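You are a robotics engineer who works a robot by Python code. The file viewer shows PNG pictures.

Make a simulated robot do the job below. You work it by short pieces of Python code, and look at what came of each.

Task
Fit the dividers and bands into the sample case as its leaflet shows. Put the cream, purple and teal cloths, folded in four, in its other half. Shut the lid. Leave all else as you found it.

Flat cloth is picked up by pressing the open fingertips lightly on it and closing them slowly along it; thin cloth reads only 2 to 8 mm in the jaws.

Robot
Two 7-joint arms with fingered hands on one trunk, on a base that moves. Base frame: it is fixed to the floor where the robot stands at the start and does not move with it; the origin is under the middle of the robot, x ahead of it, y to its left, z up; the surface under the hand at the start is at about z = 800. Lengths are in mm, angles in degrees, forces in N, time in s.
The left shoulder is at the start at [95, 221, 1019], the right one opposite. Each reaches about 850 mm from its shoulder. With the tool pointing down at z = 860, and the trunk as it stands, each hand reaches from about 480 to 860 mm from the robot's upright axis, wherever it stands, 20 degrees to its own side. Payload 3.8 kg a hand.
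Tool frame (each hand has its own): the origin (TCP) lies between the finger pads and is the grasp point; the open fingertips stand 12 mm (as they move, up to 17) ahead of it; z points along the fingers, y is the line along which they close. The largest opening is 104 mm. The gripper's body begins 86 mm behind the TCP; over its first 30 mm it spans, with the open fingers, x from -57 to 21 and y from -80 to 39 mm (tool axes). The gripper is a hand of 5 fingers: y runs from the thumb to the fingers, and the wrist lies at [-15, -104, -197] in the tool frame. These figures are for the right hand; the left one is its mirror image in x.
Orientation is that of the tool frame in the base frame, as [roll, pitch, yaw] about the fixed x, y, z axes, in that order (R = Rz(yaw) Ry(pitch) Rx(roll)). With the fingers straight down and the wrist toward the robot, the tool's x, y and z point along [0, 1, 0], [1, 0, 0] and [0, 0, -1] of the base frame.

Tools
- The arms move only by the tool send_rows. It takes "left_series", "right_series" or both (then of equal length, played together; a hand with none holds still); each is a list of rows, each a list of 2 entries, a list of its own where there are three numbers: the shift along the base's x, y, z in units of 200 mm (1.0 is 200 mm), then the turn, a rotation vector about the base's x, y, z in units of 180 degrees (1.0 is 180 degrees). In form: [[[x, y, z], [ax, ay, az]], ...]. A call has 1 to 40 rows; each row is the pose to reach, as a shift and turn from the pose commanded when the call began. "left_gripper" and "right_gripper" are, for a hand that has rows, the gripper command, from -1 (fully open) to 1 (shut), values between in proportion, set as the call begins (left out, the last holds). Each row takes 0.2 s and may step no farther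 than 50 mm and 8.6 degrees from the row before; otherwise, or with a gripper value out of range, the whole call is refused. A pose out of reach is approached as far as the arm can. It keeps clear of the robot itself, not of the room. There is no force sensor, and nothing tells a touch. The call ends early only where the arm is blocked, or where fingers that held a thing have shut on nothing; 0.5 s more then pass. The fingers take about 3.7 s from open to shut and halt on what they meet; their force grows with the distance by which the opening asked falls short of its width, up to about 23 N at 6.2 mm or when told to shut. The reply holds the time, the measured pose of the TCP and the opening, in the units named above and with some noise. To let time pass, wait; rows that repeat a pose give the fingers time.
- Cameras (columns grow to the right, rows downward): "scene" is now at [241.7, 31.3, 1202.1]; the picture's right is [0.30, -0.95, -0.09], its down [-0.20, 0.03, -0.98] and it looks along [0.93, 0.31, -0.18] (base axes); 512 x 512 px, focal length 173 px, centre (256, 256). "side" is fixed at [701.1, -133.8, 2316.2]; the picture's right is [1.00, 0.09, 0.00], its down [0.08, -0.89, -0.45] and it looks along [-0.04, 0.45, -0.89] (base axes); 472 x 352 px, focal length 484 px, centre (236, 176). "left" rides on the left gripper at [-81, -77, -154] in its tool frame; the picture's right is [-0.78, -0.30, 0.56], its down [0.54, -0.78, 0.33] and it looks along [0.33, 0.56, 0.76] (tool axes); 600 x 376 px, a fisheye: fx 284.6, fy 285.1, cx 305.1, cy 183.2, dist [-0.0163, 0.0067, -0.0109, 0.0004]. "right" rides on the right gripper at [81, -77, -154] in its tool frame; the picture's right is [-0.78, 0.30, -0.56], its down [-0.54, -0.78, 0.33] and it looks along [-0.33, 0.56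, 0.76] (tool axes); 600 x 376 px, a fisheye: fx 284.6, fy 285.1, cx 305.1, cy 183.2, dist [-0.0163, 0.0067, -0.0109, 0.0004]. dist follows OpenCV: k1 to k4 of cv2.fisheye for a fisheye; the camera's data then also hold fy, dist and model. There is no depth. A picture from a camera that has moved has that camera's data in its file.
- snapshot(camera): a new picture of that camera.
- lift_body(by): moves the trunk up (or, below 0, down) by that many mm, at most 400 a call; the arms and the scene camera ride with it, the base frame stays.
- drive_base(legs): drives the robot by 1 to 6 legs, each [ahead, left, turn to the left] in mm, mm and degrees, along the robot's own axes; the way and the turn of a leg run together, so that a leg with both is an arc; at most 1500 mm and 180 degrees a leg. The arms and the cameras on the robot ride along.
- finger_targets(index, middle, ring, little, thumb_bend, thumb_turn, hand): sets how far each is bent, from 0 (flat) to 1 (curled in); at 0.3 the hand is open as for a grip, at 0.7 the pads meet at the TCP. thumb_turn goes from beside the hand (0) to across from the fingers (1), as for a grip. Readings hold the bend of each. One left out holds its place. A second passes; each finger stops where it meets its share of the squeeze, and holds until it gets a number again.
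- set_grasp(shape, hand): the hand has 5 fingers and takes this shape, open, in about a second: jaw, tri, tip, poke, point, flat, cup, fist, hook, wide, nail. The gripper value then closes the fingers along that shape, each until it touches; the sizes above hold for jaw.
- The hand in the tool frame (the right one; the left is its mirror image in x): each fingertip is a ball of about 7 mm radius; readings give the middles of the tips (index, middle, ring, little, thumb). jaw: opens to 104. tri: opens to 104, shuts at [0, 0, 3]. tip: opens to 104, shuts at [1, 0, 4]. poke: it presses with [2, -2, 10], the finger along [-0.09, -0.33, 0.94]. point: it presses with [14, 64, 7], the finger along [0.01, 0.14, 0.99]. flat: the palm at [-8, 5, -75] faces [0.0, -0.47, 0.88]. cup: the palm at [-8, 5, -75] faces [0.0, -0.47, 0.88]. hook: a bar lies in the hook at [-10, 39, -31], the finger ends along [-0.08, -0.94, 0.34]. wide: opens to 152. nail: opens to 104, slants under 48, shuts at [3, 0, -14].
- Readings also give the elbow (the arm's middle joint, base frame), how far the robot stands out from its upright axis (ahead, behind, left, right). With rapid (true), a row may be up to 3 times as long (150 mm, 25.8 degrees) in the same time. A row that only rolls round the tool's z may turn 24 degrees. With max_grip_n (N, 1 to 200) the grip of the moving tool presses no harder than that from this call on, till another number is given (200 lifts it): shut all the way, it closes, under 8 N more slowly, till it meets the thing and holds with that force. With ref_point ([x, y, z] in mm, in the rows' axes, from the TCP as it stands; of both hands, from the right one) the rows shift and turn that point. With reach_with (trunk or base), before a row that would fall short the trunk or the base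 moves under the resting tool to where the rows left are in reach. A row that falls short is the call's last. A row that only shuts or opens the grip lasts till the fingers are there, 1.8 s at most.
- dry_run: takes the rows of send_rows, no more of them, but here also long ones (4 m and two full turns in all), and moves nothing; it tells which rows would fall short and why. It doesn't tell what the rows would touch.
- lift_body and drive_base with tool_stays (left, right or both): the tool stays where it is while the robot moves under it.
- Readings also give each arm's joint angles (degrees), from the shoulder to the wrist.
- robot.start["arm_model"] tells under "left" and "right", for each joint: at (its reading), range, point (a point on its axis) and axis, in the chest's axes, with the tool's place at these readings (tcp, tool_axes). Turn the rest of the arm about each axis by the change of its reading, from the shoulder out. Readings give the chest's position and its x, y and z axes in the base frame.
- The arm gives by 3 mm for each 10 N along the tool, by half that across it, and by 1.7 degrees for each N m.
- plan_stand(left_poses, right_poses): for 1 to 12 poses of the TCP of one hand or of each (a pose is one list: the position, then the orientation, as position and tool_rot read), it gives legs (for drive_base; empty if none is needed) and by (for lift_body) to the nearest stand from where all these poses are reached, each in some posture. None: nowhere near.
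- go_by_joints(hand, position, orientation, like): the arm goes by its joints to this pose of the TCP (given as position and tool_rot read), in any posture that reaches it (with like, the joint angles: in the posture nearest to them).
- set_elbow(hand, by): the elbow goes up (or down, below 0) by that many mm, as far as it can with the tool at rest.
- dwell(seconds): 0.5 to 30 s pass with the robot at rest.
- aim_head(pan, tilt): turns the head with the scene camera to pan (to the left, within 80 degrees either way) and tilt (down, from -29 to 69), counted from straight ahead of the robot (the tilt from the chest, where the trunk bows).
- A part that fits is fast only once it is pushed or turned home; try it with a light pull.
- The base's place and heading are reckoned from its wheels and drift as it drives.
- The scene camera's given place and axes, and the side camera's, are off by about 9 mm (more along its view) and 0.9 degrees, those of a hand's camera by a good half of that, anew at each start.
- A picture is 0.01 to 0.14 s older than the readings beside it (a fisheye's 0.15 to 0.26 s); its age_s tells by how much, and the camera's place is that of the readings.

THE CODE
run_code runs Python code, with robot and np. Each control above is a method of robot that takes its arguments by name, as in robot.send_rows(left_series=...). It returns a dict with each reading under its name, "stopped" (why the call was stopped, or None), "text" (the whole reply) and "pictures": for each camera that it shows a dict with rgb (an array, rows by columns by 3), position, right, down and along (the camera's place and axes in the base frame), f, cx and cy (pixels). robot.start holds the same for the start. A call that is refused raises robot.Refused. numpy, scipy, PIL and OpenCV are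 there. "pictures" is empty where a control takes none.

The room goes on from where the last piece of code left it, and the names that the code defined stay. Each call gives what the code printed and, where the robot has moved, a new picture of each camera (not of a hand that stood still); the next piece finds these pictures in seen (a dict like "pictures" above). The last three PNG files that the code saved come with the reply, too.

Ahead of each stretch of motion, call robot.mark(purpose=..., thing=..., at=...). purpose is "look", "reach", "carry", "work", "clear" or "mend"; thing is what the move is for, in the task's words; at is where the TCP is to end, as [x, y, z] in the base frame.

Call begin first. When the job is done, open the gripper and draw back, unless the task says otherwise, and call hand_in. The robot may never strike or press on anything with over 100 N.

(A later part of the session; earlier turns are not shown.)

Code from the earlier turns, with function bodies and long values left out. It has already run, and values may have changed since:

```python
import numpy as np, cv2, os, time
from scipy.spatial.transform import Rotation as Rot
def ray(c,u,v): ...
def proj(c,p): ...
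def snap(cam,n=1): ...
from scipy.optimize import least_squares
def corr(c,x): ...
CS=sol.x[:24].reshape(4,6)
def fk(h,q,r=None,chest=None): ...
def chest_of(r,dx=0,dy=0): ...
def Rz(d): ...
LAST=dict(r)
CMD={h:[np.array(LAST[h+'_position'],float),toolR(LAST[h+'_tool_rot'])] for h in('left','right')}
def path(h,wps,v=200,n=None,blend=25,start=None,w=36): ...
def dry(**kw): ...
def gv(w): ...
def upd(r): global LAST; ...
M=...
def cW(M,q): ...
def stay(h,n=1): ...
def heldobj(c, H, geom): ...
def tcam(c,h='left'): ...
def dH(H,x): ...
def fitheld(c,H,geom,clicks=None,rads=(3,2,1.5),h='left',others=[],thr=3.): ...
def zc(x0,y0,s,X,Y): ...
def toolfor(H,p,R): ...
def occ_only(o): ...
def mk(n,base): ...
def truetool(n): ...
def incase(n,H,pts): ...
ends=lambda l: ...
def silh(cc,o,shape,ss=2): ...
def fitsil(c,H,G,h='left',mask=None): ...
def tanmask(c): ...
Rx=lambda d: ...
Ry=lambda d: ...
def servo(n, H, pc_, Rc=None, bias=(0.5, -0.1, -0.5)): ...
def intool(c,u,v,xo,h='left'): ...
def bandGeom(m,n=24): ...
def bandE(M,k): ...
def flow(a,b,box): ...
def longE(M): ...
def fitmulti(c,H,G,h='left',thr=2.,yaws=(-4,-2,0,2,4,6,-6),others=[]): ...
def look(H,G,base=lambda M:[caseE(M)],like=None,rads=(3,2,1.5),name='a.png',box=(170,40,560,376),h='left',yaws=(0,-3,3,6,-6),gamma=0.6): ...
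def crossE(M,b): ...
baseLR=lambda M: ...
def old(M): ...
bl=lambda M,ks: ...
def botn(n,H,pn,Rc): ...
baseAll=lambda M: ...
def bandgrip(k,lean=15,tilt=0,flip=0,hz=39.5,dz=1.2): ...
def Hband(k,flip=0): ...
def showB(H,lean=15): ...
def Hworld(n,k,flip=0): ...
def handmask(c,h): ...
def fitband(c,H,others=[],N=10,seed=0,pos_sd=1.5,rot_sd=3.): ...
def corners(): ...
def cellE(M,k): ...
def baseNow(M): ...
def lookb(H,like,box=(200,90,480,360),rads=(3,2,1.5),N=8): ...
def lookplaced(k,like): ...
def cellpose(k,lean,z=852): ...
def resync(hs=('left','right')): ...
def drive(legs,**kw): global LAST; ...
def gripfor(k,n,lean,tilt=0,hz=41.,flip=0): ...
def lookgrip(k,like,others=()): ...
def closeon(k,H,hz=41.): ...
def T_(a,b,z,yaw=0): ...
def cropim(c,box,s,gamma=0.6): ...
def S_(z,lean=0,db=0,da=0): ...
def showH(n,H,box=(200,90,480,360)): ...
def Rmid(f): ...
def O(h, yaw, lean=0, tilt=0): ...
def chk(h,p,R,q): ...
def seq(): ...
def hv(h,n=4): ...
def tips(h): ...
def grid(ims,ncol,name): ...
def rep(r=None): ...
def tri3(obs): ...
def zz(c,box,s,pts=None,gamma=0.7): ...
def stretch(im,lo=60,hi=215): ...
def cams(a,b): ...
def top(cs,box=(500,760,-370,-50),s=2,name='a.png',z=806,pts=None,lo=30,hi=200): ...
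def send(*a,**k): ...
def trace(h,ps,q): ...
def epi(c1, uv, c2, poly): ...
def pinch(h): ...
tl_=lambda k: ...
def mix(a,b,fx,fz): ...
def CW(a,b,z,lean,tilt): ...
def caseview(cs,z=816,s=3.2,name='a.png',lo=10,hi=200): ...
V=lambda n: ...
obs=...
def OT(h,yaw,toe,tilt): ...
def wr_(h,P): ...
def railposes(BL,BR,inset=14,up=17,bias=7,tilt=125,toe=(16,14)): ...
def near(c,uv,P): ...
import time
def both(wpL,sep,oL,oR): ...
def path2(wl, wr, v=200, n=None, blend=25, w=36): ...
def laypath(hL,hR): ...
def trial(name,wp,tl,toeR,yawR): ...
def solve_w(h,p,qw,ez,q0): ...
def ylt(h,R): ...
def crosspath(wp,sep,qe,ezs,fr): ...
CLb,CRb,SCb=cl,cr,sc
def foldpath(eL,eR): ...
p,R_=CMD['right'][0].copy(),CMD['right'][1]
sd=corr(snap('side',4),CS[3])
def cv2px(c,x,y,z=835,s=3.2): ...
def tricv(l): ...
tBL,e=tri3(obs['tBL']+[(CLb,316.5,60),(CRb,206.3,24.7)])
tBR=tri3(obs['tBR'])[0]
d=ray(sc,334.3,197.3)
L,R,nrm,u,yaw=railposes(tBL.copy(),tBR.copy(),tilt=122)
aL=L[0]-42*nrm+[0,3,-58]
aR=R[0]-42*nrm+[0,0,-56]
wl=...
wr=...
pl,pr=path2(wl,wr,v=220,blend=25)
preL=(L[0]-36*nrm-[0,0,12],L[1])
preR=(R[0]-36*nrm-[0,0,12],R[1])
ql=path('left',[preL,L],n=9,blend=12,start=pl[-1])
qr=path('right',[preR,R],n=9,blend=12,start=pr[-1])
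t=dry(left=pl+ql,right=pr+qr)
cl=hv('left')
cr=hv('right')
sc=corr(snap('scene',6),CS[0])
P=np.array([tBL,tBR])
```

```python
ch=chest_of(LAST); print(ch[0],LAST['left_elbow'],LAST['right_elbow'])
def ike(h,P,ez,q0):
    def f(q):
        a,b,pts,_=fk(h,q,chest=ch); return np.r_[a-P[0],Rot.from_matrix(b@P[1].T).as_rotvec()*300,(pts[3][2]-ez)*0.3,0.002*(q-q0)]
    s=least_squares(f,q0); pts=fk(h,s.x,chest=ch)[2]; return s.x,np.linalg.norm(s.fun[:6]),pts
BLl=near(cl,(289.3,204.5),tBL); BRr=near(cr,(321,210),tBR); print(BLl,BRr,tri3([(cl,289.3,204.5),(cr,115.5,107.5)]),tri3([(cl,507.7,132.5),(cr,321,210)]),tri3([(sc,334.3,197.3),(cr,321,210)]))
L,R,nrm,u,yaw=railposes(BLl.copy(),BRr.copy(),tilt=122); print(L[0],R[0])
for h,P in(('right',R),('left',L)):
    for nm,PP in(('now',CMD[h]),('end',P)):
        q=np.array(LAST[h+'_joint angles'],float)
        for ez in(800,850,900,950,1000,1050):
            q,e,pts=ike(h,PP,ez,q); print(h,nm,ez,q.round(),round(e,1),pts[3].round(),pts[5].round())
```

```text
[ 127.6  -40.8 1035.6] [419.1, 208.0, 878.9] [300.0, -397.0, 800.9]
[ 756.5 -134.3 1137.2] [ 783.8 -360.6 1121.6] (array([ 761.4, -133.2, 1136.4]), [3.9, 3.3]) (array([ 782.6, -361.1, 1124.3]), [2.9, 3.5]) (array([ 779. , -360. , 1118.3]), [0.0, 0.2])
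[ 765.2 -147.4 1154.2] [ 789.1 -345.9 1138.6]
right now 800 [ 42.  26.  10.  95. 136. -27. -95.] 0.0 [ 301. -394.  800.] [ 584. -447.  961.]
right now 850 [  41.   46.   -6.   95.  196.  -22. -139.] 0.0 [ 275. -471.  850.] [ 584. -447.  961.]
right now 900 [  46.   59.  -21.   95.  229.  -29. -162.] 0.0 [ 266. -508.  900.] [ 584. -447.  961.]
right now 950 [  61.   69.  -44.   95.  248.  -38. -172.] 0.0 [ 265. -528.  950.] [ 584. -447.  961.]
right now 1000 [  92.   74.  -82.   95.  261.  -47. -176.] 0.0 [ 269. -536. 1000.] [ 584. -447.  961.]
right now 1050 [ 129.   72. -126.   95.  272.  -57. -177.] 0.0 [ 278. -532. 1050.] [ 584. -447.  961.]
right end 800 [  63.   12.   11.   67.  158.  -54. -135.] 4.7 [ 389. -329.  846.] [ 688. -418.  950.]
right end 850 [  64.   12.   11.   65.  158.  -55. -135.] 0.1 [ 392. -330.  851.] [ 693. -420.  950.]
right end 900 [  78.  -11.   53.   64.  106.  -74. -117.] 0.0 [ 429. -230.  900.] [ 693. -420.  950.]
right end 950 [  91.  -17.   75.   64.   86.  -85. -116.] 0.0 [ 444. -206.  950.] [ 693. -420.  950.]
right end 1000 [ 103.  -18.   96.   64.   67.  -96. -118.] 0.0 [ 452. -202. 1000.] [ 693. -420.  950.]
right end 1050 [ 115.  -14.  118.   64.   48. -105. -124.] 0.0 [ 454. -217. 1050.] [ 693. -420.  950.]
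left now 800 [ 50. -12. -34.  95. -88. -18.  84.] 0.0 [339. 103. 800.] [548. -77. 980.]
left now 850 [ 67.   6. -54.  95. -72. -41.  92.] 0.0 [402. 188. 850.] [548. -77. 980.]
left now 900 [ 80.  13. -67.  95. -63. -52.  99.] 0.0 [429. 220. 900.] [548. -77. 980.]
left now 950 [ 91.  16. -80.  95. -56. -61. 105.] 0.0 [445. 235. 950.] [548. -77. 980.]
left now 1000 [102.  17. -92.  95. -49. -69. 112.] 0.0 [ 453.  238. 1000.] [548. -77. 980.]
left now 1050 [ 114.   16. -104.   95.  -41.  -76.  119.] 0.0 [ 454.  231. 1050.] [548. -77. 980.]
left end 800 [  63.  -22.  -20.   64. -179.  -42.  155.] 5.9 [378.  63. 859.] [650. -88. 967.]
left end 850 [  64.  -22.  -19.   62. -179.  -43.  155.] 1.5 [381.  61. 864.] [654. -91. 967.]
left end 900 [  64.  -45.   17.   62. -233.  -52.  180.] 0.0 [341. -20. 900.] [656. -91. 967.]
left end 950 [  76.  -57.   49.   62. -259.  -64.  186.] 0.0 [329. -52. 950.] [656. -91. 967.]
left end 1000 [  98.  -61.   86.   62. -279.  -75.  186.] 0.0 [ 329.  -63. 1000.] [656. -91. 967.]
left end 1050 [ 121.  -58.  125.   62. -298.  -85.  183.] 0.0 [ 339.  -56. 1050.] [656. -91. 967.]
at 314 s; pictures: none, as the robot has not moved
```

```python
preL=(L[0]-44*nrm-[0,0,16],L[1]); preR=(R[0]-44*nrm-[0,0,16],R[1])
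QQ={}
for h,P,E,q0 in(('right',preR,R,[100,60,-95,85,85,65,0]),('left',preL,L,[100,15,-90,80,-70,-75,115])):
    q1,e,pts=ike(h,P,1010,np.array(q0,float)); QQ[h]=q1; print(h,q1.round(),e,pts[3].round(),'end',ike(h,E,1010,q1)[0].round())
    qa=np.array(LAST[h+'_joint angles'],float)
    for t in np.linspace(0,1,9):
        p,R_,pts,_=fk(h,qa+(q1-qa)*t,chest=ch); print('   ',p.round(),ylt(h,R_).round(),'fing',(p+R_@[0,45,8]).round(),'thumb',(p+R_@[0,-40,8]).round(),'elb',pts[3].round(),'cam',(p+R_@[-81 if h=='left' else 81,-77,-154]).round())
```

```text
right [ 104.   59. -101.   78.   84.   82.   -1.] 3.5451554932762926e-05 [ 338. -499. 1010.] end [104.  50. -99.  64.  85.  80.   4.]
    [ 750. -354. 1078.] [24.  1. 94.] fing [ 754. -351. 1124.] thumb [ 760. -350. 1039.] elb [ 300. -397.  801.] cam [ 583. -342.  989.]
    [ 795. -303. 1080.] [24. -4. 87.] fing [ 806. -302. 1125.] thumb [ 799. -299. 1040.] elb [ 326. -410.  828.] cam [ 616. -291. 1017.]
    [ 827. -272. 1079.] [21. -7. 83.] fing [ 841. -272. 1122.] thumb [ 828. -267. 1039.] elb [ 345. -421.  856.] cam [ 644. -249. 1032.]
    [ 846. -261. 1080.] [16. -8. 82.] fing [ 861. -263. 1123.] thumb [ 847. -255. 1040.] elb [ 358. -434.  885.] cam [ 666. -221. 1036.]
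    [ 853. -268. 1087.] [11. -8. 86.] fing [ 865. -272. 1131.] thumb [ 858. -261. 1047.] elb [ 365. -446.  914.] cam [ 681. -211. 1031.]
    [ 847. -285. 1100.] [ 8. -7. 94.] fing [ 852. -290. 1145.] thumb [ 857. -279. 1060.] elb [ 367. -459.  942.] cam [ 687. -217. 1022.]
    [ 826. -307. 1114.] [  9.  -4. 104.] fing [ 824. -310. 1159.] thumb [ 843. -301. 1077.] elb [ 362. -472.  967.] cam [ 683. -239. 1009.]
    [ 792. -329. 1124.] [ 13.   0. 114.] fing [ 781. -331. 1168.] thumb [ 815. -324. 1090.] elb [ 352. -486.  991.] cam [ 667. -275.  991.]
    [ 745. -351. 1123.] [ 19.   7. 121.] fing [ 728. -351. 1165.] thumb [ 773. -346. 1093.] elb [ 338. -499. 1010.] cam [ 639. -322.  968.]
left [ 105.    8. -100.   74.  -74.  -82.  118.] 3.147312930812855e-05 [ 459.  189. 1010.] end [105.   4. -97.  62. -76. -78. 126.]
    [ 727. -153. 1091.] [-18.   1.  92.] fing [ 733. -155. 1136.] thumb [ 736. -155. 1051.] elb [419. 208. 879.] cam [ 558. -182. 1007.]
    [ 727. -162. 1091.] [-17.   1.  94.] fing [ 732. -164. 1136.] thumb [ 737. -164. 1051.] elb [428. 205. 894.] cam [ 562. -194. 1002.]
    [ 727. -168. 1092.] [-15.   2.  96.] fing [ 730. -170. 1138.] thumb [ 739. -169. 1053.] elb [435. 202. 909.] cam [ 567. -203.  997.]
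    [ 728. -171. 1095.] [-14.   3.  99.] fing [ 728. -174. 1141.] thumb [ 742. -172. 1057.] elb [442. 200. 926.] cam [ 573. -210.  991.]
    [ 728. -172. 1100.] [-13.   4. 102.] fing [ 725. -175. 1145.] thumb [ 744. -172. 1062.] elb [447. 197. 942.] cam [ 580. -214.  986.]
    [ 727. -170. 1106.] [-11.   5. 106.] fing [ 722. -173. 1151.] thumb [ 746. -170. 1070.] elb [452. 195. 959.] cam [ 589. -214.  983.]
    [ 726. -166. 1115.] [-10.   6. 110.] fing [ 718. -169. 1159.] thumb [ 748. -166. 1080.] elb [455. 193. 976.] cam [ 600. -212.  981.]
    [ 725. -160. 1125.] [ -8.   7. 115.] fing [ 712. -164. 1169.] thumb [ 749. -159. 1093.] elb [458. 191. 993.] cam [ 611. -208.  980.]
    [ 721. -153. 1138.] [ -7.   8. 121.] fing [ 705. -157. 1180.] thumb [ 749. -152. 1108.] elb [ 459.  189. 1010.] cam [ 623. -200.  983.]
at 314 s; pictures: none, as the robot has not moved
```

```python
def ikey(h,P,ey,q0,ch_):
    def f(q):
        a,b,pts,_=fk(h,q,chest=ch_); return np.r_[a-P[0],Rot.from_matrix(b@P[1].T).as_rotvec()*300,(pts[3][1]-ey)*0.3,0.002*(q-q0)]
    s=least_squares(f,q0); pts=fk(h,s.x,chest=ch_)[2]; return s.x,np.linalg.norm(s.fun[:6]),pts
for dz in(0,80):
  ch_=(ch[0]+[0,0,dz],ch[1])
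  for tilt in(112,122):
    for toe in(14,26):
        P=(R[0],OT('right',yaw,toe,tilt)); q=np.array(LAST['right_joint angles'],float); o=[]
        for ey in(-410,-370,-330,-290):
            q,e,pts=ikey('right',P,ey,q,ch_); o.append((q[4:].round().tolist(),pts[3].round().tolist()))
        print(dz,tilt,toe,o)
```

```text
0 112 14 [([189.0, -39.0, -147.0], [355.0, -410.0, 856.0]), ([166.0, -39.0, -133.0], [366.0, -370.0, 839.0]), ([145.0, -43.0, -121.0], [378.0, -330.0, 834.0]), ([127.0, -49.0, -112.0], [392.0, -290.0, 840.0])]
0 112 26 [([175.0, -51.0, -127.0], [373.0, -410.0, 879.0]), ([152.0, -53.0, -116.0], [387.0, -370.0, 865.0]), ([132.0, -59.0, -107.0], [402.0, -330.0, 865.0]), ([113.0, -67.0, -102.0], [418.0, -290.0, 878.0])]
0 122 14 [([202.0, -55.0, -157.0], [372.0, -410.0, 878.0]), ([179.0, -54.0, -145.0], [382.0, -370.0, 858.0]), ([158.0, -55.0, -135.0], [393.0, -330.0, 851.0]), ([138.0, -60.0, -126.0], [405.0, -290.0, 858.0])]
0 122 26 [([191.0, -66.0, -140.0], [390.0, -410.0, 908.0]), ([164.0, -66.0, -129.0], [402.0, -370.0, 889.0]), ([141.0, -71.0, -120.0], [416.0, -330.0, 888.0]), ([116.0, -79.0, -114.0], [433.0, -290.0, 907.0])]
80 112 14 [([195.0, -49.0, -153.0], [338.0, -410.0, 919.0]), ([173.0, -49.0, -141.0], [346.0, -370.0, 900.0]), ([153.0, -51.0, -130.0], [357.0, -330.0, 893.0]), ([135.0, -56.0, -122.0], [371.0, -290.0, 897.0])]
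80 112 26 [([182.0, -60.0, -135.0], [359.0, -410.0, 941.0]), ([159.0, -62.0, -124.0], [370.0, -370.0, 924.0]), ([138.0, -66.0, -116.0], [385.0, -330.0, 922.0]), ([118.0, -74.0, -109.0], [404.0, -290.0, 935.0])]
80 122 14 [([208.0, -67.0, -161.0], [364.0, -410.0, 947.0]), ([184.0, -64.0, -150.0], [369.0, -370.0, 923.0]), ([162.0, -66.0, -141.0], [379.0, -330.0, 915.0]), ([141.0, -70.0, -132.0], [392.0, -290.0, 921.0])]
80 122 26 [([203.0, -78.0, -147.0], [387.0, -410.0, 981.0]), ([170.0, -76.0, -135.0], [394.0, -370.0, 956.0]), ([142.0, -80.0, -126.0], [408.0, -330.0, 954.0]), ([109.0, -90.0, -119.0], [428.0, -290.0, 977.0])]
at 314 s; pictures: none, as the robot has not moved
```

```python
upd(robot.lift_body(by=65)); resync(); print(LAST['text'][:200]); print(CMD['left'][0],CMD['right'][0],LAST['left_elbow'],LAST['right_elbow'],LAST['left_joint angles'],LAST['right_joint angles'],LAST['chest position'])
time.sleep(0.3)
cl=hv('left'); cr=hv('right'); sc=corr(snap('scene',6),CS[0])
P=np.array([BLl,BRr])
grid([zz(cl,(290,220,400,310),5.5,P),zz(cr,(230,220,340,310),5.5,P),cl['rgb'],cr['rgb']],2,'a.png')
```

```text
t: 315.5
left_position: [728.6, -152.2, 1153.5]
left_tool_rot: [88.1, -0.7, 72.3]
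left_grip_width: 62.5
left_shape: tri
left_bend: [0.46, 0.46, 0.95, 0.96, 0.46, 1.0]
left_fingertips: [[-9.5, 37.9, 3.
[ 728.6 -152.2 1153.5] [ 751.4 -353.7 1141. ] [354.0, 150.0, 905.0] [329.1, -295.1, 880.9] [54.9, -1.8, -43.8, 88.0, -86.3, -29.9, 97.6] [47.1, 3.7, 27.1, 87.4, 104.7, -46.5, -85.3] [99.4, -41.1, 1108.5]
at 315 s; pictures: scene, right, left, side, a.png
```

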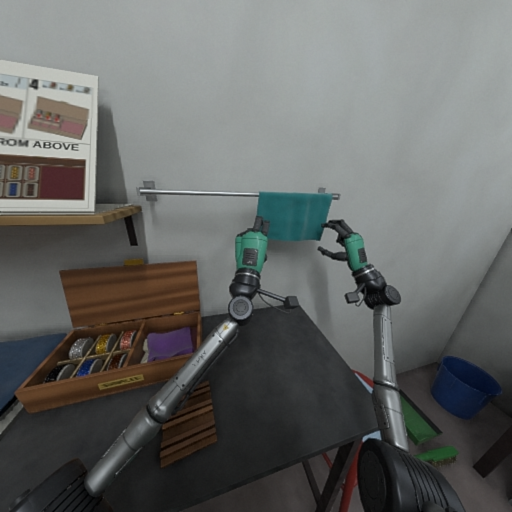

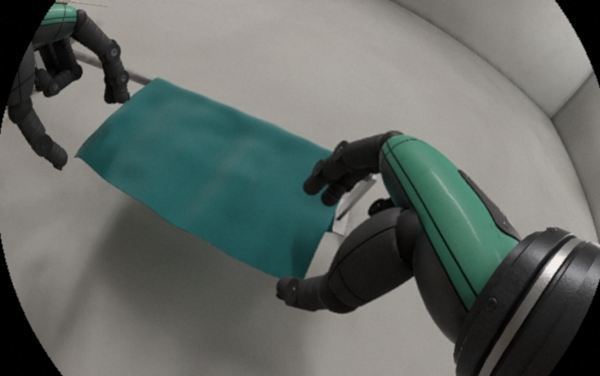

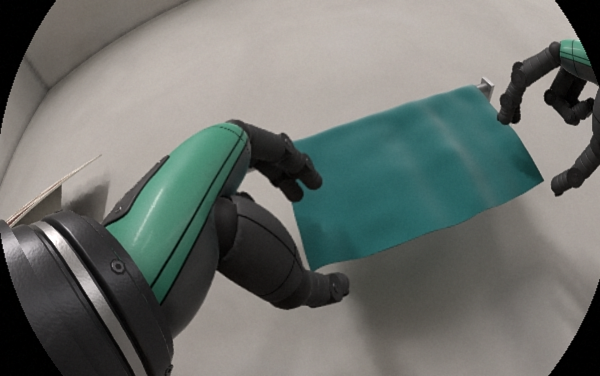

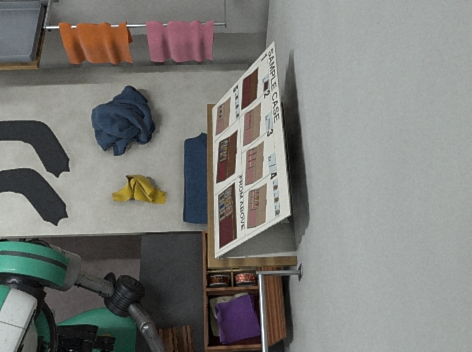

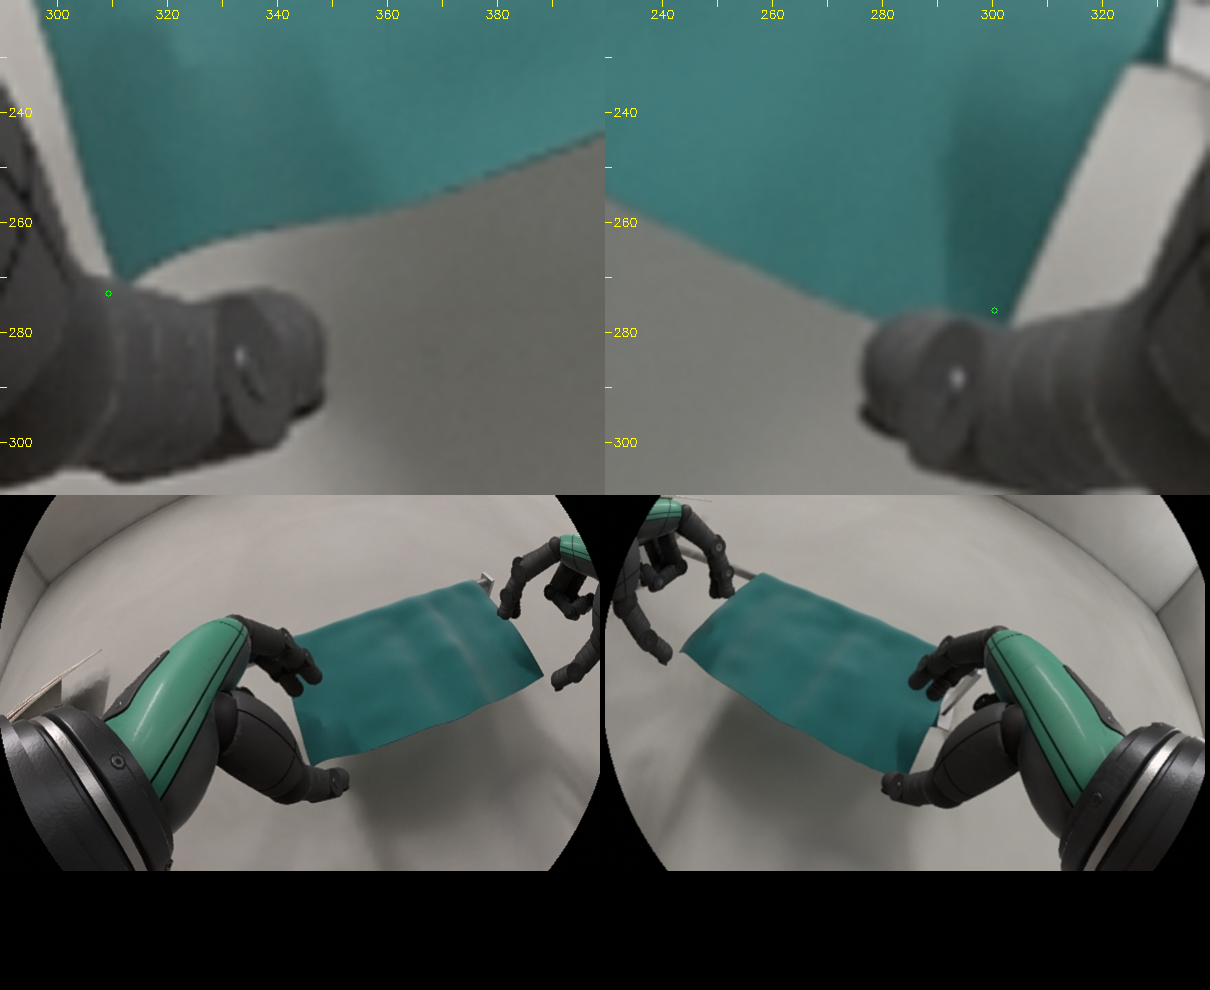

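```python
ch=chest_of(LAST)
L,R,nrm,u,yaw=railposes(BLl+[0,0,0],BRr+[0,-1,-3],tilt=119,toe=(16,17),bias=6); print(L[0],R[0],np.linalg.norm(L[0]-R[0]),cams(L,R))
preL=(L[0]-30*nrm-[0,0,8],L[1]); preR=(R[0]-30*nrm-[0,0,8],R[1])
pl,pr=path2([preL,L],[preR,R],v=110,blend=10); t=dry(left=pl,right=pr); print(len(pl),t[:300])
for a,b in zip(pl,pr): print(a[0].round(),'thumb',(a[0]+a[1]@[0,-40,3]).round(),(b[0]+b[1]@[0,-40,3]).round())
for h,P,eys in(('right',R,(-370,-330,-290,-250)),('left',L,(180,150,110,70))):
    q=np.array(LAST[h+'_joint angles'],float)
    for ey in eys:
        q,e,pts=ikey(h,P,ey,q,ch); print(h,q.round(),round(e,1),pts[3].round(),pts[5].round())
```

```text
[ 764.2 -147.5 1154.2] [ 788.1 -347.  1135.6] 201.7686508503361 134.39485729253468
8 every row is in reach
left fingertips at the last pose, as now bent (base frame): [[747.0, -159.0, 1191.0], [749.0, -141.0, 1193.0], [721.0, -112.0, 1128.0], [717.0, -99.0, 1126.0], [784.0, -146.0, 1124.0]]
right fingertips at the last pose, as now bent (base frame): [[768.0, -340.0, 1171.0], [775.0
[ 729. -152. 1153.] thumb [ 735. -153. 1113.] [ 759. -351. 1100.]
[ 730. -152. 1152.] thumb [ 739. -152. 1113.] [ 763. -351. 1099.]
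[ 731. -152. 1150.] thumb [ 744. -152. 1112.] [ 768. -350. 1097.]
[ 732. -151. 1149.] thumb [ 749. -151. 1112.] [ 772. -349. 1096.]
[ 734. -151. 1147.] thumb [ 753. -150. 1112.] [ 777. -348. 1095.]
[ 744. -150. 1149.] thumb [ 766. -148. 1115.] [ 789. -346. 1096.]
[ 757. -148. 1152.] thumb [ 779. -147. 1119.] [ 803. -344. 1100.]
[ 764. -148. 1154.] thumb [ 786. -146. 1121.] [ 810. -344. 1102.]
right [  61.   23.   -9.   47.  181.  -67. -146.] 0.0 [ 364. -370.  947.] [ 687. -432.  955.]
right [  61.   12.   14.   47.  154.  -69. -136.] 0.0 [ 374. -330.  940.] [ 687. -432.  955.]
right [  66.    2.   38.   47.  126.  -75. -128.] 0.0 [ 390. -290.  953.] [ 687. -432.  955.]
right [  86.   -8.   89.   47.   74.  -95. -124.] 0.0 [ 421. -250. 1024.] [ 687. -432.  955.]
left [ 87.   0. -90.  52. -88. -75. 132.] 4.8 [ 422.  151. 1030.] [642. -88. 975.]
left [ 87.  -1. -90.  50. -89. -76. 133.] 1.1 [ 421.  144. 1030.] [644. -92. 973.]
left [ 107.   -9. -133.   49.  -43.  -93.  141.] 0.0 [ 424.  110. 1109.] [645. -93. 973.]
left [ 114.  -20. -158.   49.  -16.  -99.  151.] 0.0 [ 409.   70. 1135.] [645. -93. 973.]
at 315 s; pictures: scene, side
```

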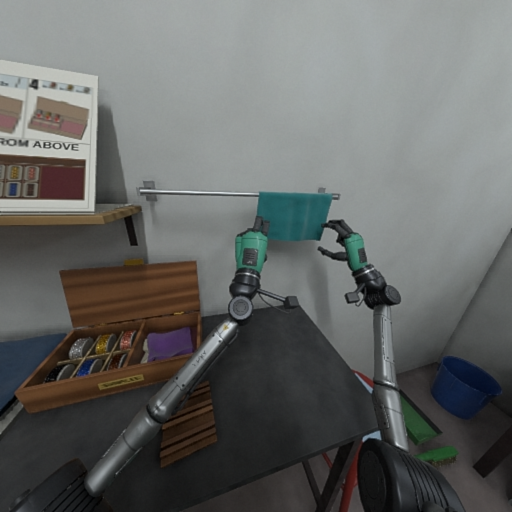

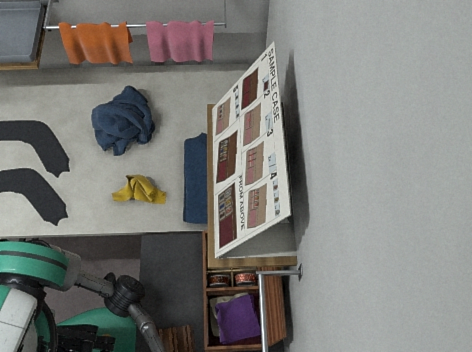

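```python
send(left=pl,right=pr)
time.sleep(0.3)
cl=hv('left'); cr=hv('right'); sc=corr(snap('scene',4),CS[0])
grid([zz(cl,(230,130,410,320),3.5,np.array([CMD['left'][0],BLl])),zz(cr,(220,130,400,320),3.5,np.array([CMD['right'][0],BRr])),zz(sc,(220,180,370,280),4)],2,'a.png')
```

```text
t 317.7 stopped None
left [ 762.9 -147.2 1156.6] err [-1.3  0.3  2.4] [-0.2  0.1 -0.3] grip 62.5 tri q [75.6, -3.8, -66.1, 49.4, -114.1, -65.5, 135.8] elbow [404.0, 133.0, 986.8]
right [ 786.6 -347.4 1136.9] err [-1.5 -0.4  1.3] [-0.2  0.2 -0.3] grip 62.5 tri q [63.8, 4.2, 31.0, 48.1, 133.1, -72.5, -129.2] elbow [382.9, -298.7, 945.0]
at 318 s; pictures: scene, right, left, side, a.png
```

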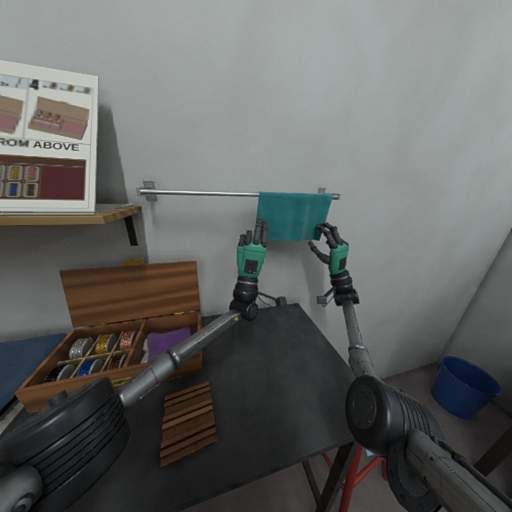

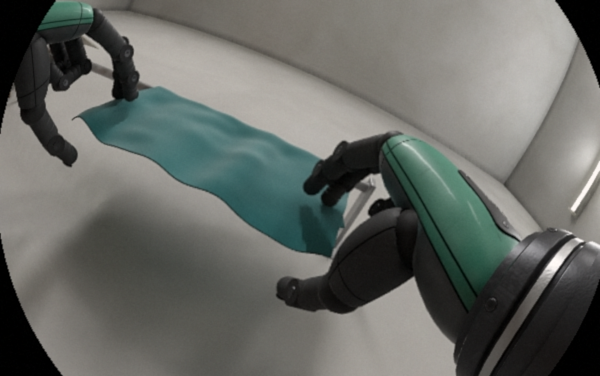

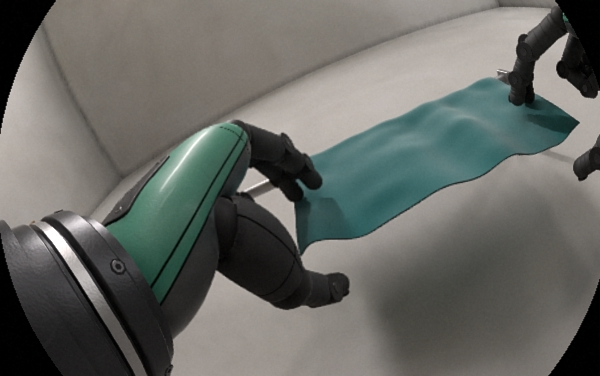

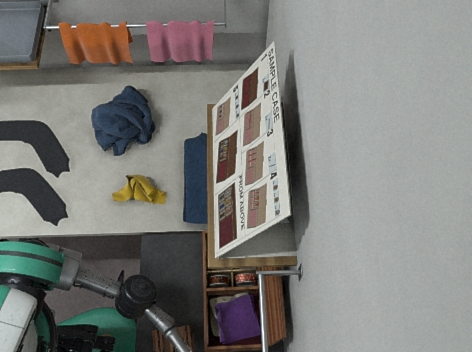

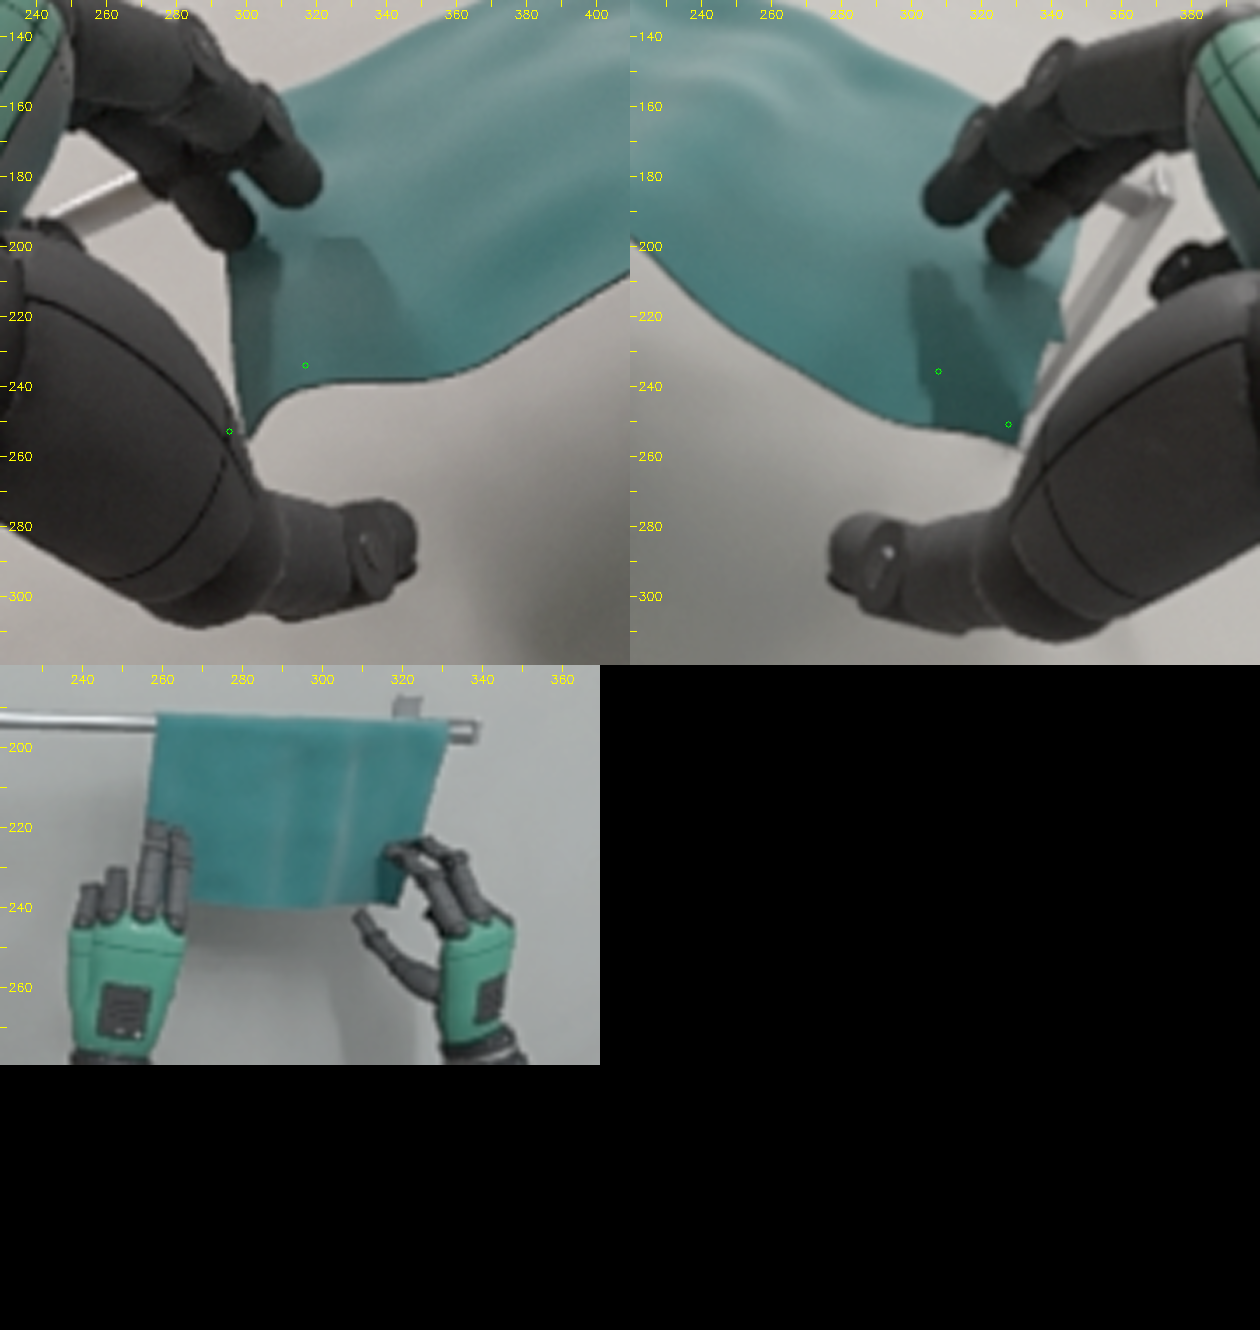

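```python
send(left=stay('left',2),right=stay('right',2),lg=1,rg=1,max_grip_n=10); rep()
time.sleep(0.3)
cl=hv('left'); cr=hv('right'); sc=corr(snap('scene',4),CS[0])
grid([zz(cl,(290,205,360,265),9,gamma=0.5),zz(cr,(270,205,340,265),9,gamma=0.5),zz(cr,(55,95,125,155),9,gamma=0.5),zz(cl,(510,95,580,155),9,gamma=0.5)],2,'a.png')
```

```text
t 321.4 stopped None
left [ 762.9 -147.2 1156.7] err [-1.3  0.3  2.5] [-0.2  0.1 -0.3] grip 0.0 tri q [75.6, -3.8, -66.1, 49.5, -114.1, -65.4, 135.7] elbow [404.0, 133.8, 987.0]
right [ 786.6 -347.4 1137. ] err [-1.5 -0.4  1.4] [-0.2  0.3 -0.4] grip 0.0 tri q [63.8, 4.1, 31.0, 48.2, 133.0, -72.5, -129.1] elbow [382.9, -298.7, 945.0]
left 0.0 [[-9.4, 1.8, 4.5], [8.3, 2.8, 5.1], [1.6, -7.8, 4.0]] [0.7, 0.71, 1.0, 1.0, 0.7, 1.0] z [1159.1 1162.6 1151.9]
right 0.0 [[9.6, 2.2, 4.3], [-8.5, 4.0, 4.9], [-1.0, -7.3, 4.1]] [0.7, 0.71, 1.0, 1.0, 0.7, 1.0] z [1139.5 1144.  1132.6]
at 321 s; pictures: scene, right, left, side, a.png
```

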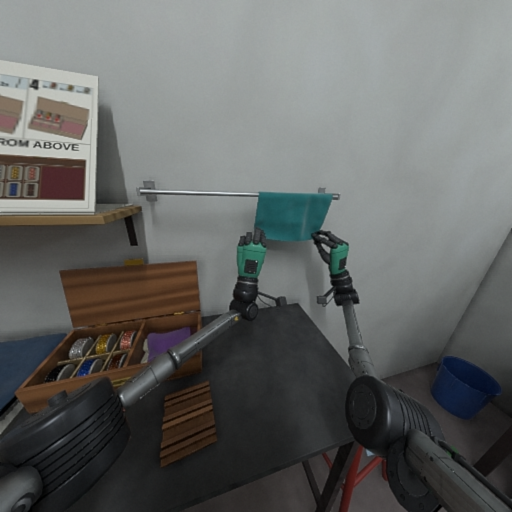

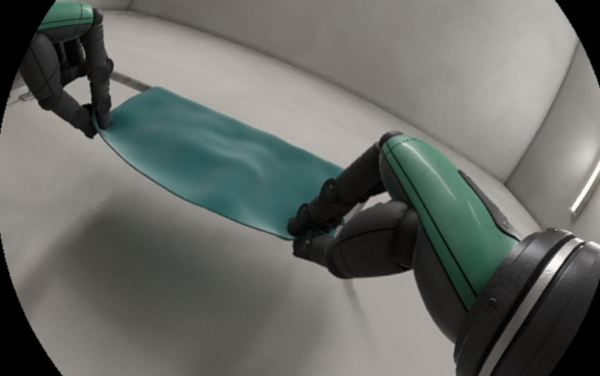

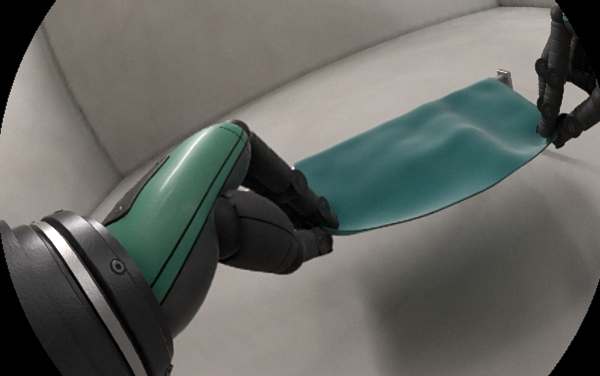

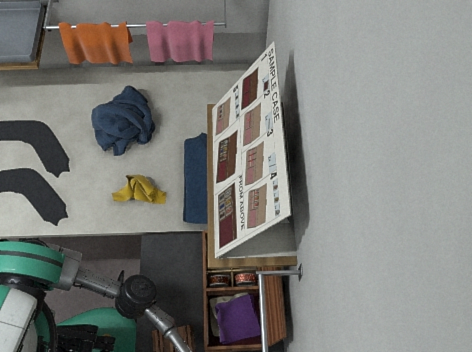

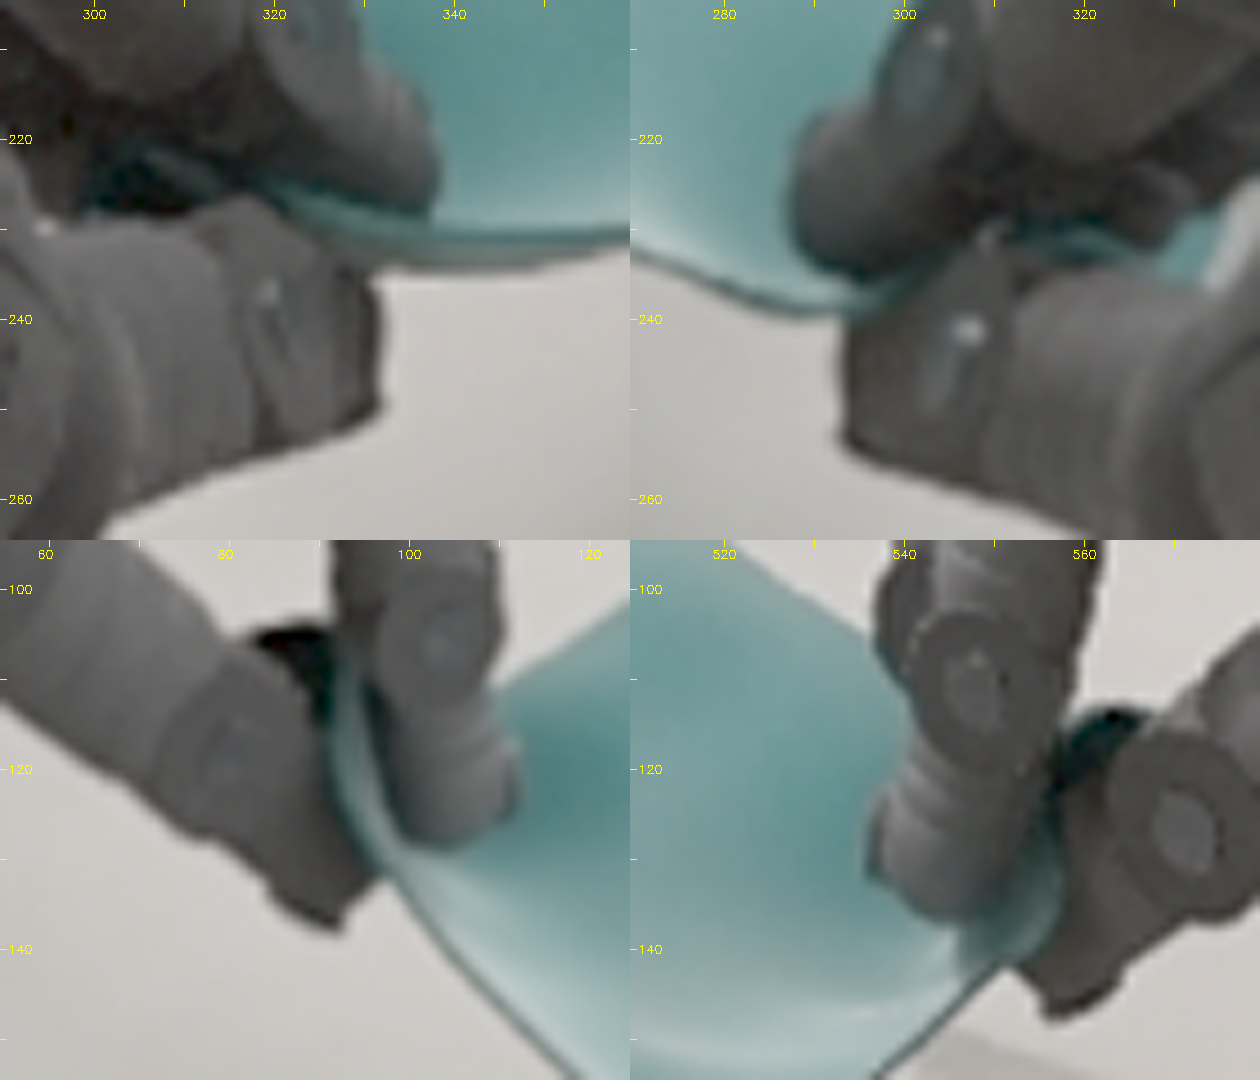

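```python
s0=CMD['right'][0]-CMD['left'][0]; s1=np.array([19,-202,0.]); print(s0)
wp=[(722,-151,1137),(688,-143,1118),(666,-118,1092),(655,-92,1064)]
oL=[OT('left',5,17,t) for t in (100,72,45)]+[O('left',2,-12,20)]; oR=[OT('right',y,17,t) for t,y in ((100,8),(72,12),(45,12))]+[O('right',9,-12,20)]
wl,wr=both(wp,[s0+(s1-s0)*f for f in(.3,.6,.85,1)],oL,oR)
pl,pr=path2(wl,wr,v=150); lL,lR=laypath(wl[-1][0],wr[-1][0]); t=dry(left=pl+lL,right=pr+lR); print(len(pl),t[:300]); print([round(cams(a,b)) for a,b in zip(pl,pr)],[round(np.linalg.norm(a[0]-b[0])) for a,b in zip(pl,pr)])
assert t.startswith('every')
robot.mark(purpose='carry',thing='teal cloth',at=[655,-92,1064])
send(left=pl,right=pr); rep()
time.sleep(1.0)
cl=hv('left'); cr=hv('right'); sc=corr(snap('scene',6),CS[0])
grid([zz(cl,(360,190,570,345),3),zz(cr,(60,215,310,335),2.6),zz(sc,(215,260,345,370),5)],2,'a.png')
```

```text
[  23.9 -199.5  -18.6]
17 every row is in reach
left fingertips at the last pose, as now bent (base frame): [[534.0, -112.0, 925.0], [534.0, -96.0, 920.0], [517.0, -66.0, 981.0], [515.0, -54.0, 984.0], [523.0, -103.0, 922.0]]
right fingertips at the last pose, as now bent (base frame): [[551.0, -296.0, 924.0], [555.0, -312.0
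[136, 139, 142, 146, 150, 154, 157, 160, 161, 160, 160, 158, 148, 136, 123, 114, 109] [202, 202, 202, 202, 202, 202, 202, 202, 202, 202, 202, 203, 203, 203, 203, 203, 203]
t 325.4 stopped None
left [ 653.2  -91.4 1066.2] err [-1.8  0.6  2.2] [-0.2  0.1  0.2] grip 0.0 tri q [82.0, 10.7, -52.3, 103.3, 20.0, -98.7, 66.9] elbow [419.1, 211.0, 1022.1]
right [ 672.1 -294.8 1065.5] err [-1.9 -0.8  1.5] [-0.4  0.1  0.1] grip 0.0 tri q [65.7, 60.4, -27.7, 109.5, 63.7, -68.8, 32.2] elbow [279.1, -509.1, 1032.1]
left 0.0 [[-9.4, 1.8, 4.5], [8.3, 2.8, 5.1], [0.8, -7.1, 3.1]] [0.7, 0.7, 1.0, 1.0, 0.7, 1.0] z [1064.6 1060.7 1060.8]
right 0.0 [[9.6, 2.2, 4.3], [-8.5, 4.0, 4.9], [-1.6, -7.1, 3.7]] [0.7, 0.7, 1.0, 1.0, 0.7, 1.0] z [1064.2 1060.6 1059.4]
at 328 s; pictures: scene, right, left, side, a.png
```

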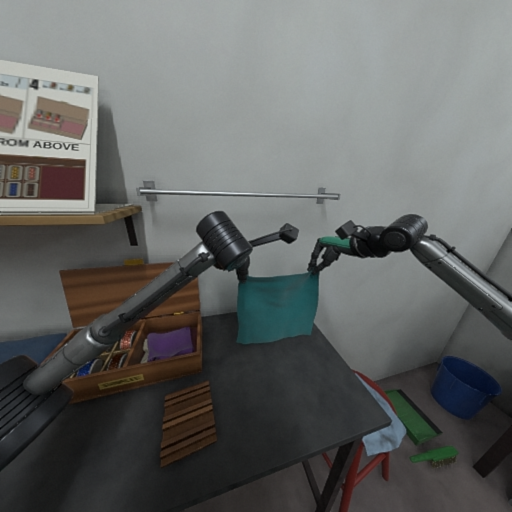

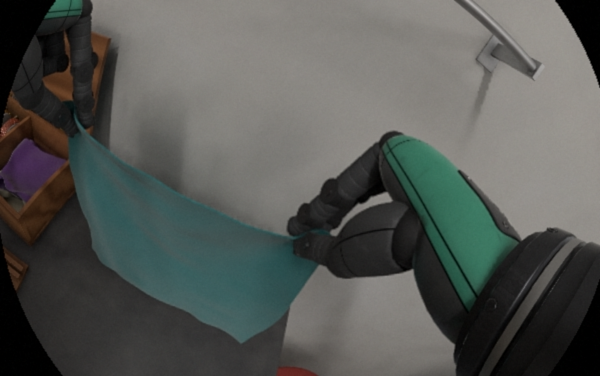

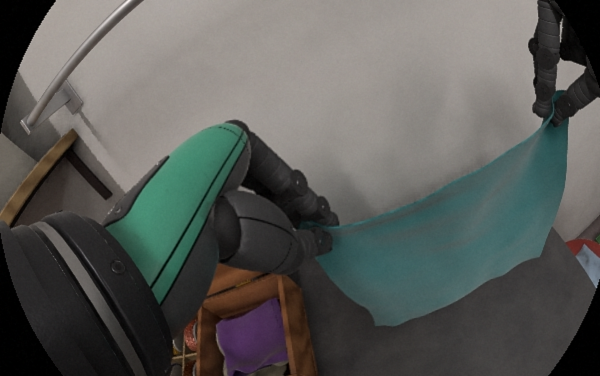

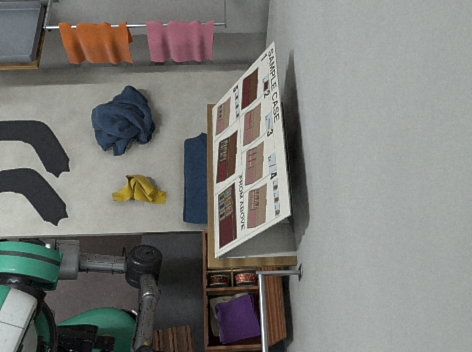

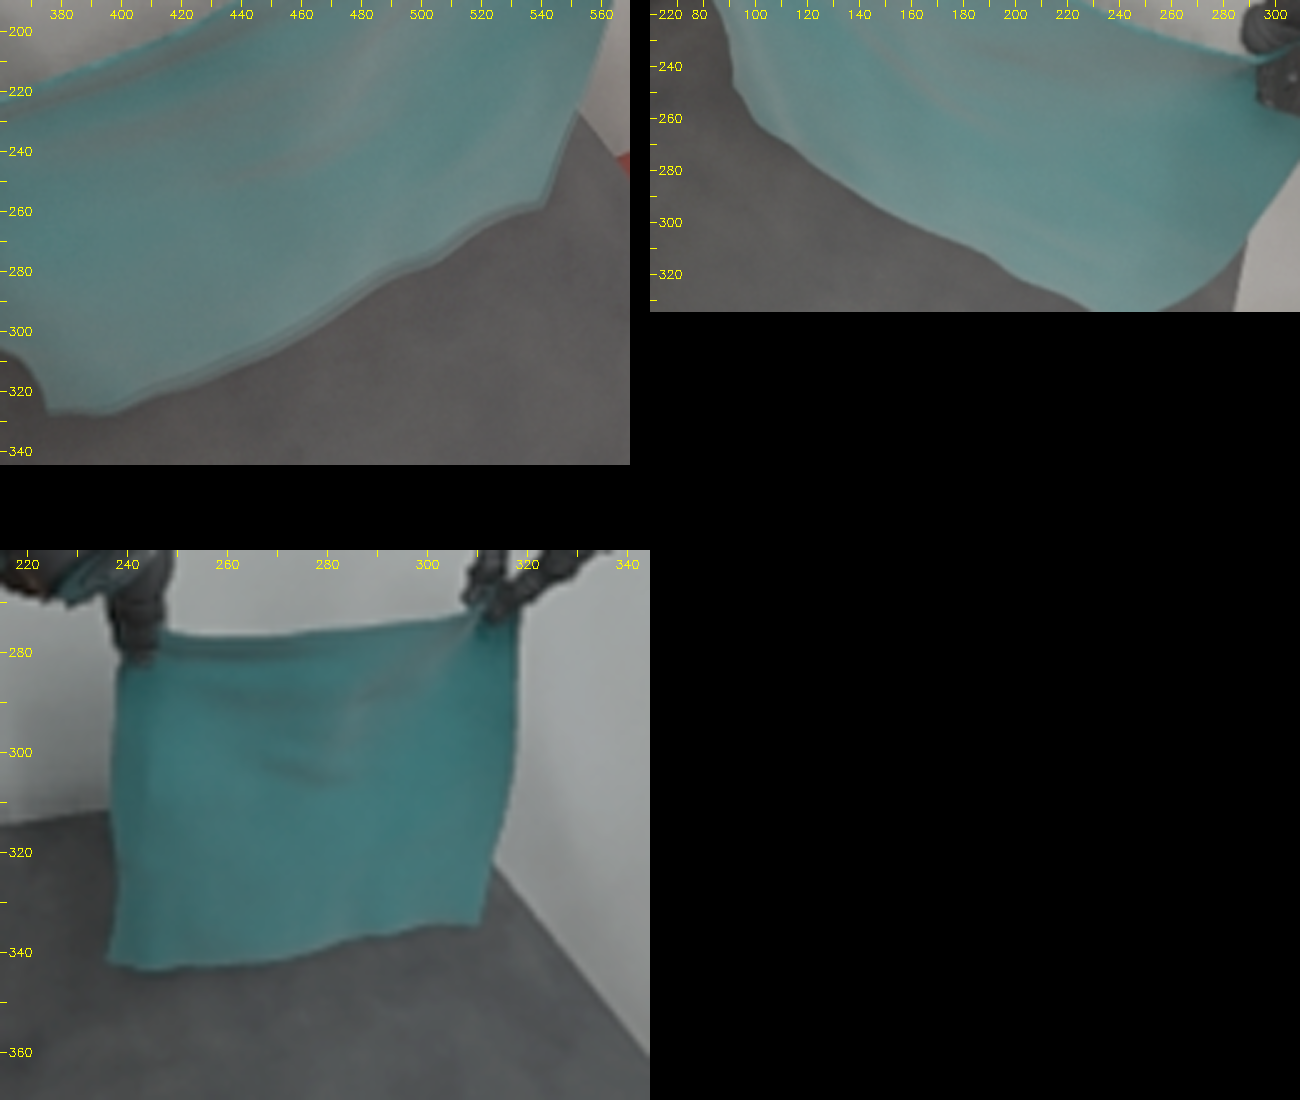

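```python
cl=hv('left'); cr=hv('right'); sc=corr(snap('scene',6),CS[0])
print('BL',tri3([(cl,375,327.5),(sc,236,341.5)]))
print('BR',tri3([(cl,541,257),(cr,242,343),(sc,310.5,334.7)]))
print(pinch('left'),pinch('right'),LAST['chest position'])
grid([zz(cl,(280,200,350,270),8,gamma=0.5),zz(cr,(275,205,345,275),8,gamma=0.5),zz(cr,(45,85,115,155),8,gamma=0.5),zz(cl,(515,75,585,145),8,gamma=0.5)],2,'a.png')
```

```text
BL (array([662.2, -73.4, 833.6]), [0.2, 0.1])
BR (array([ 665.8, -321.7,  828.1]), [1.4, 0.4, 0.8])
[ 653.5  -88.5 1058. ] [ 673.6 -298.1 1057.2] [98.7, -40.7, 1108.5]
at 328 s; pictures: a.png
```

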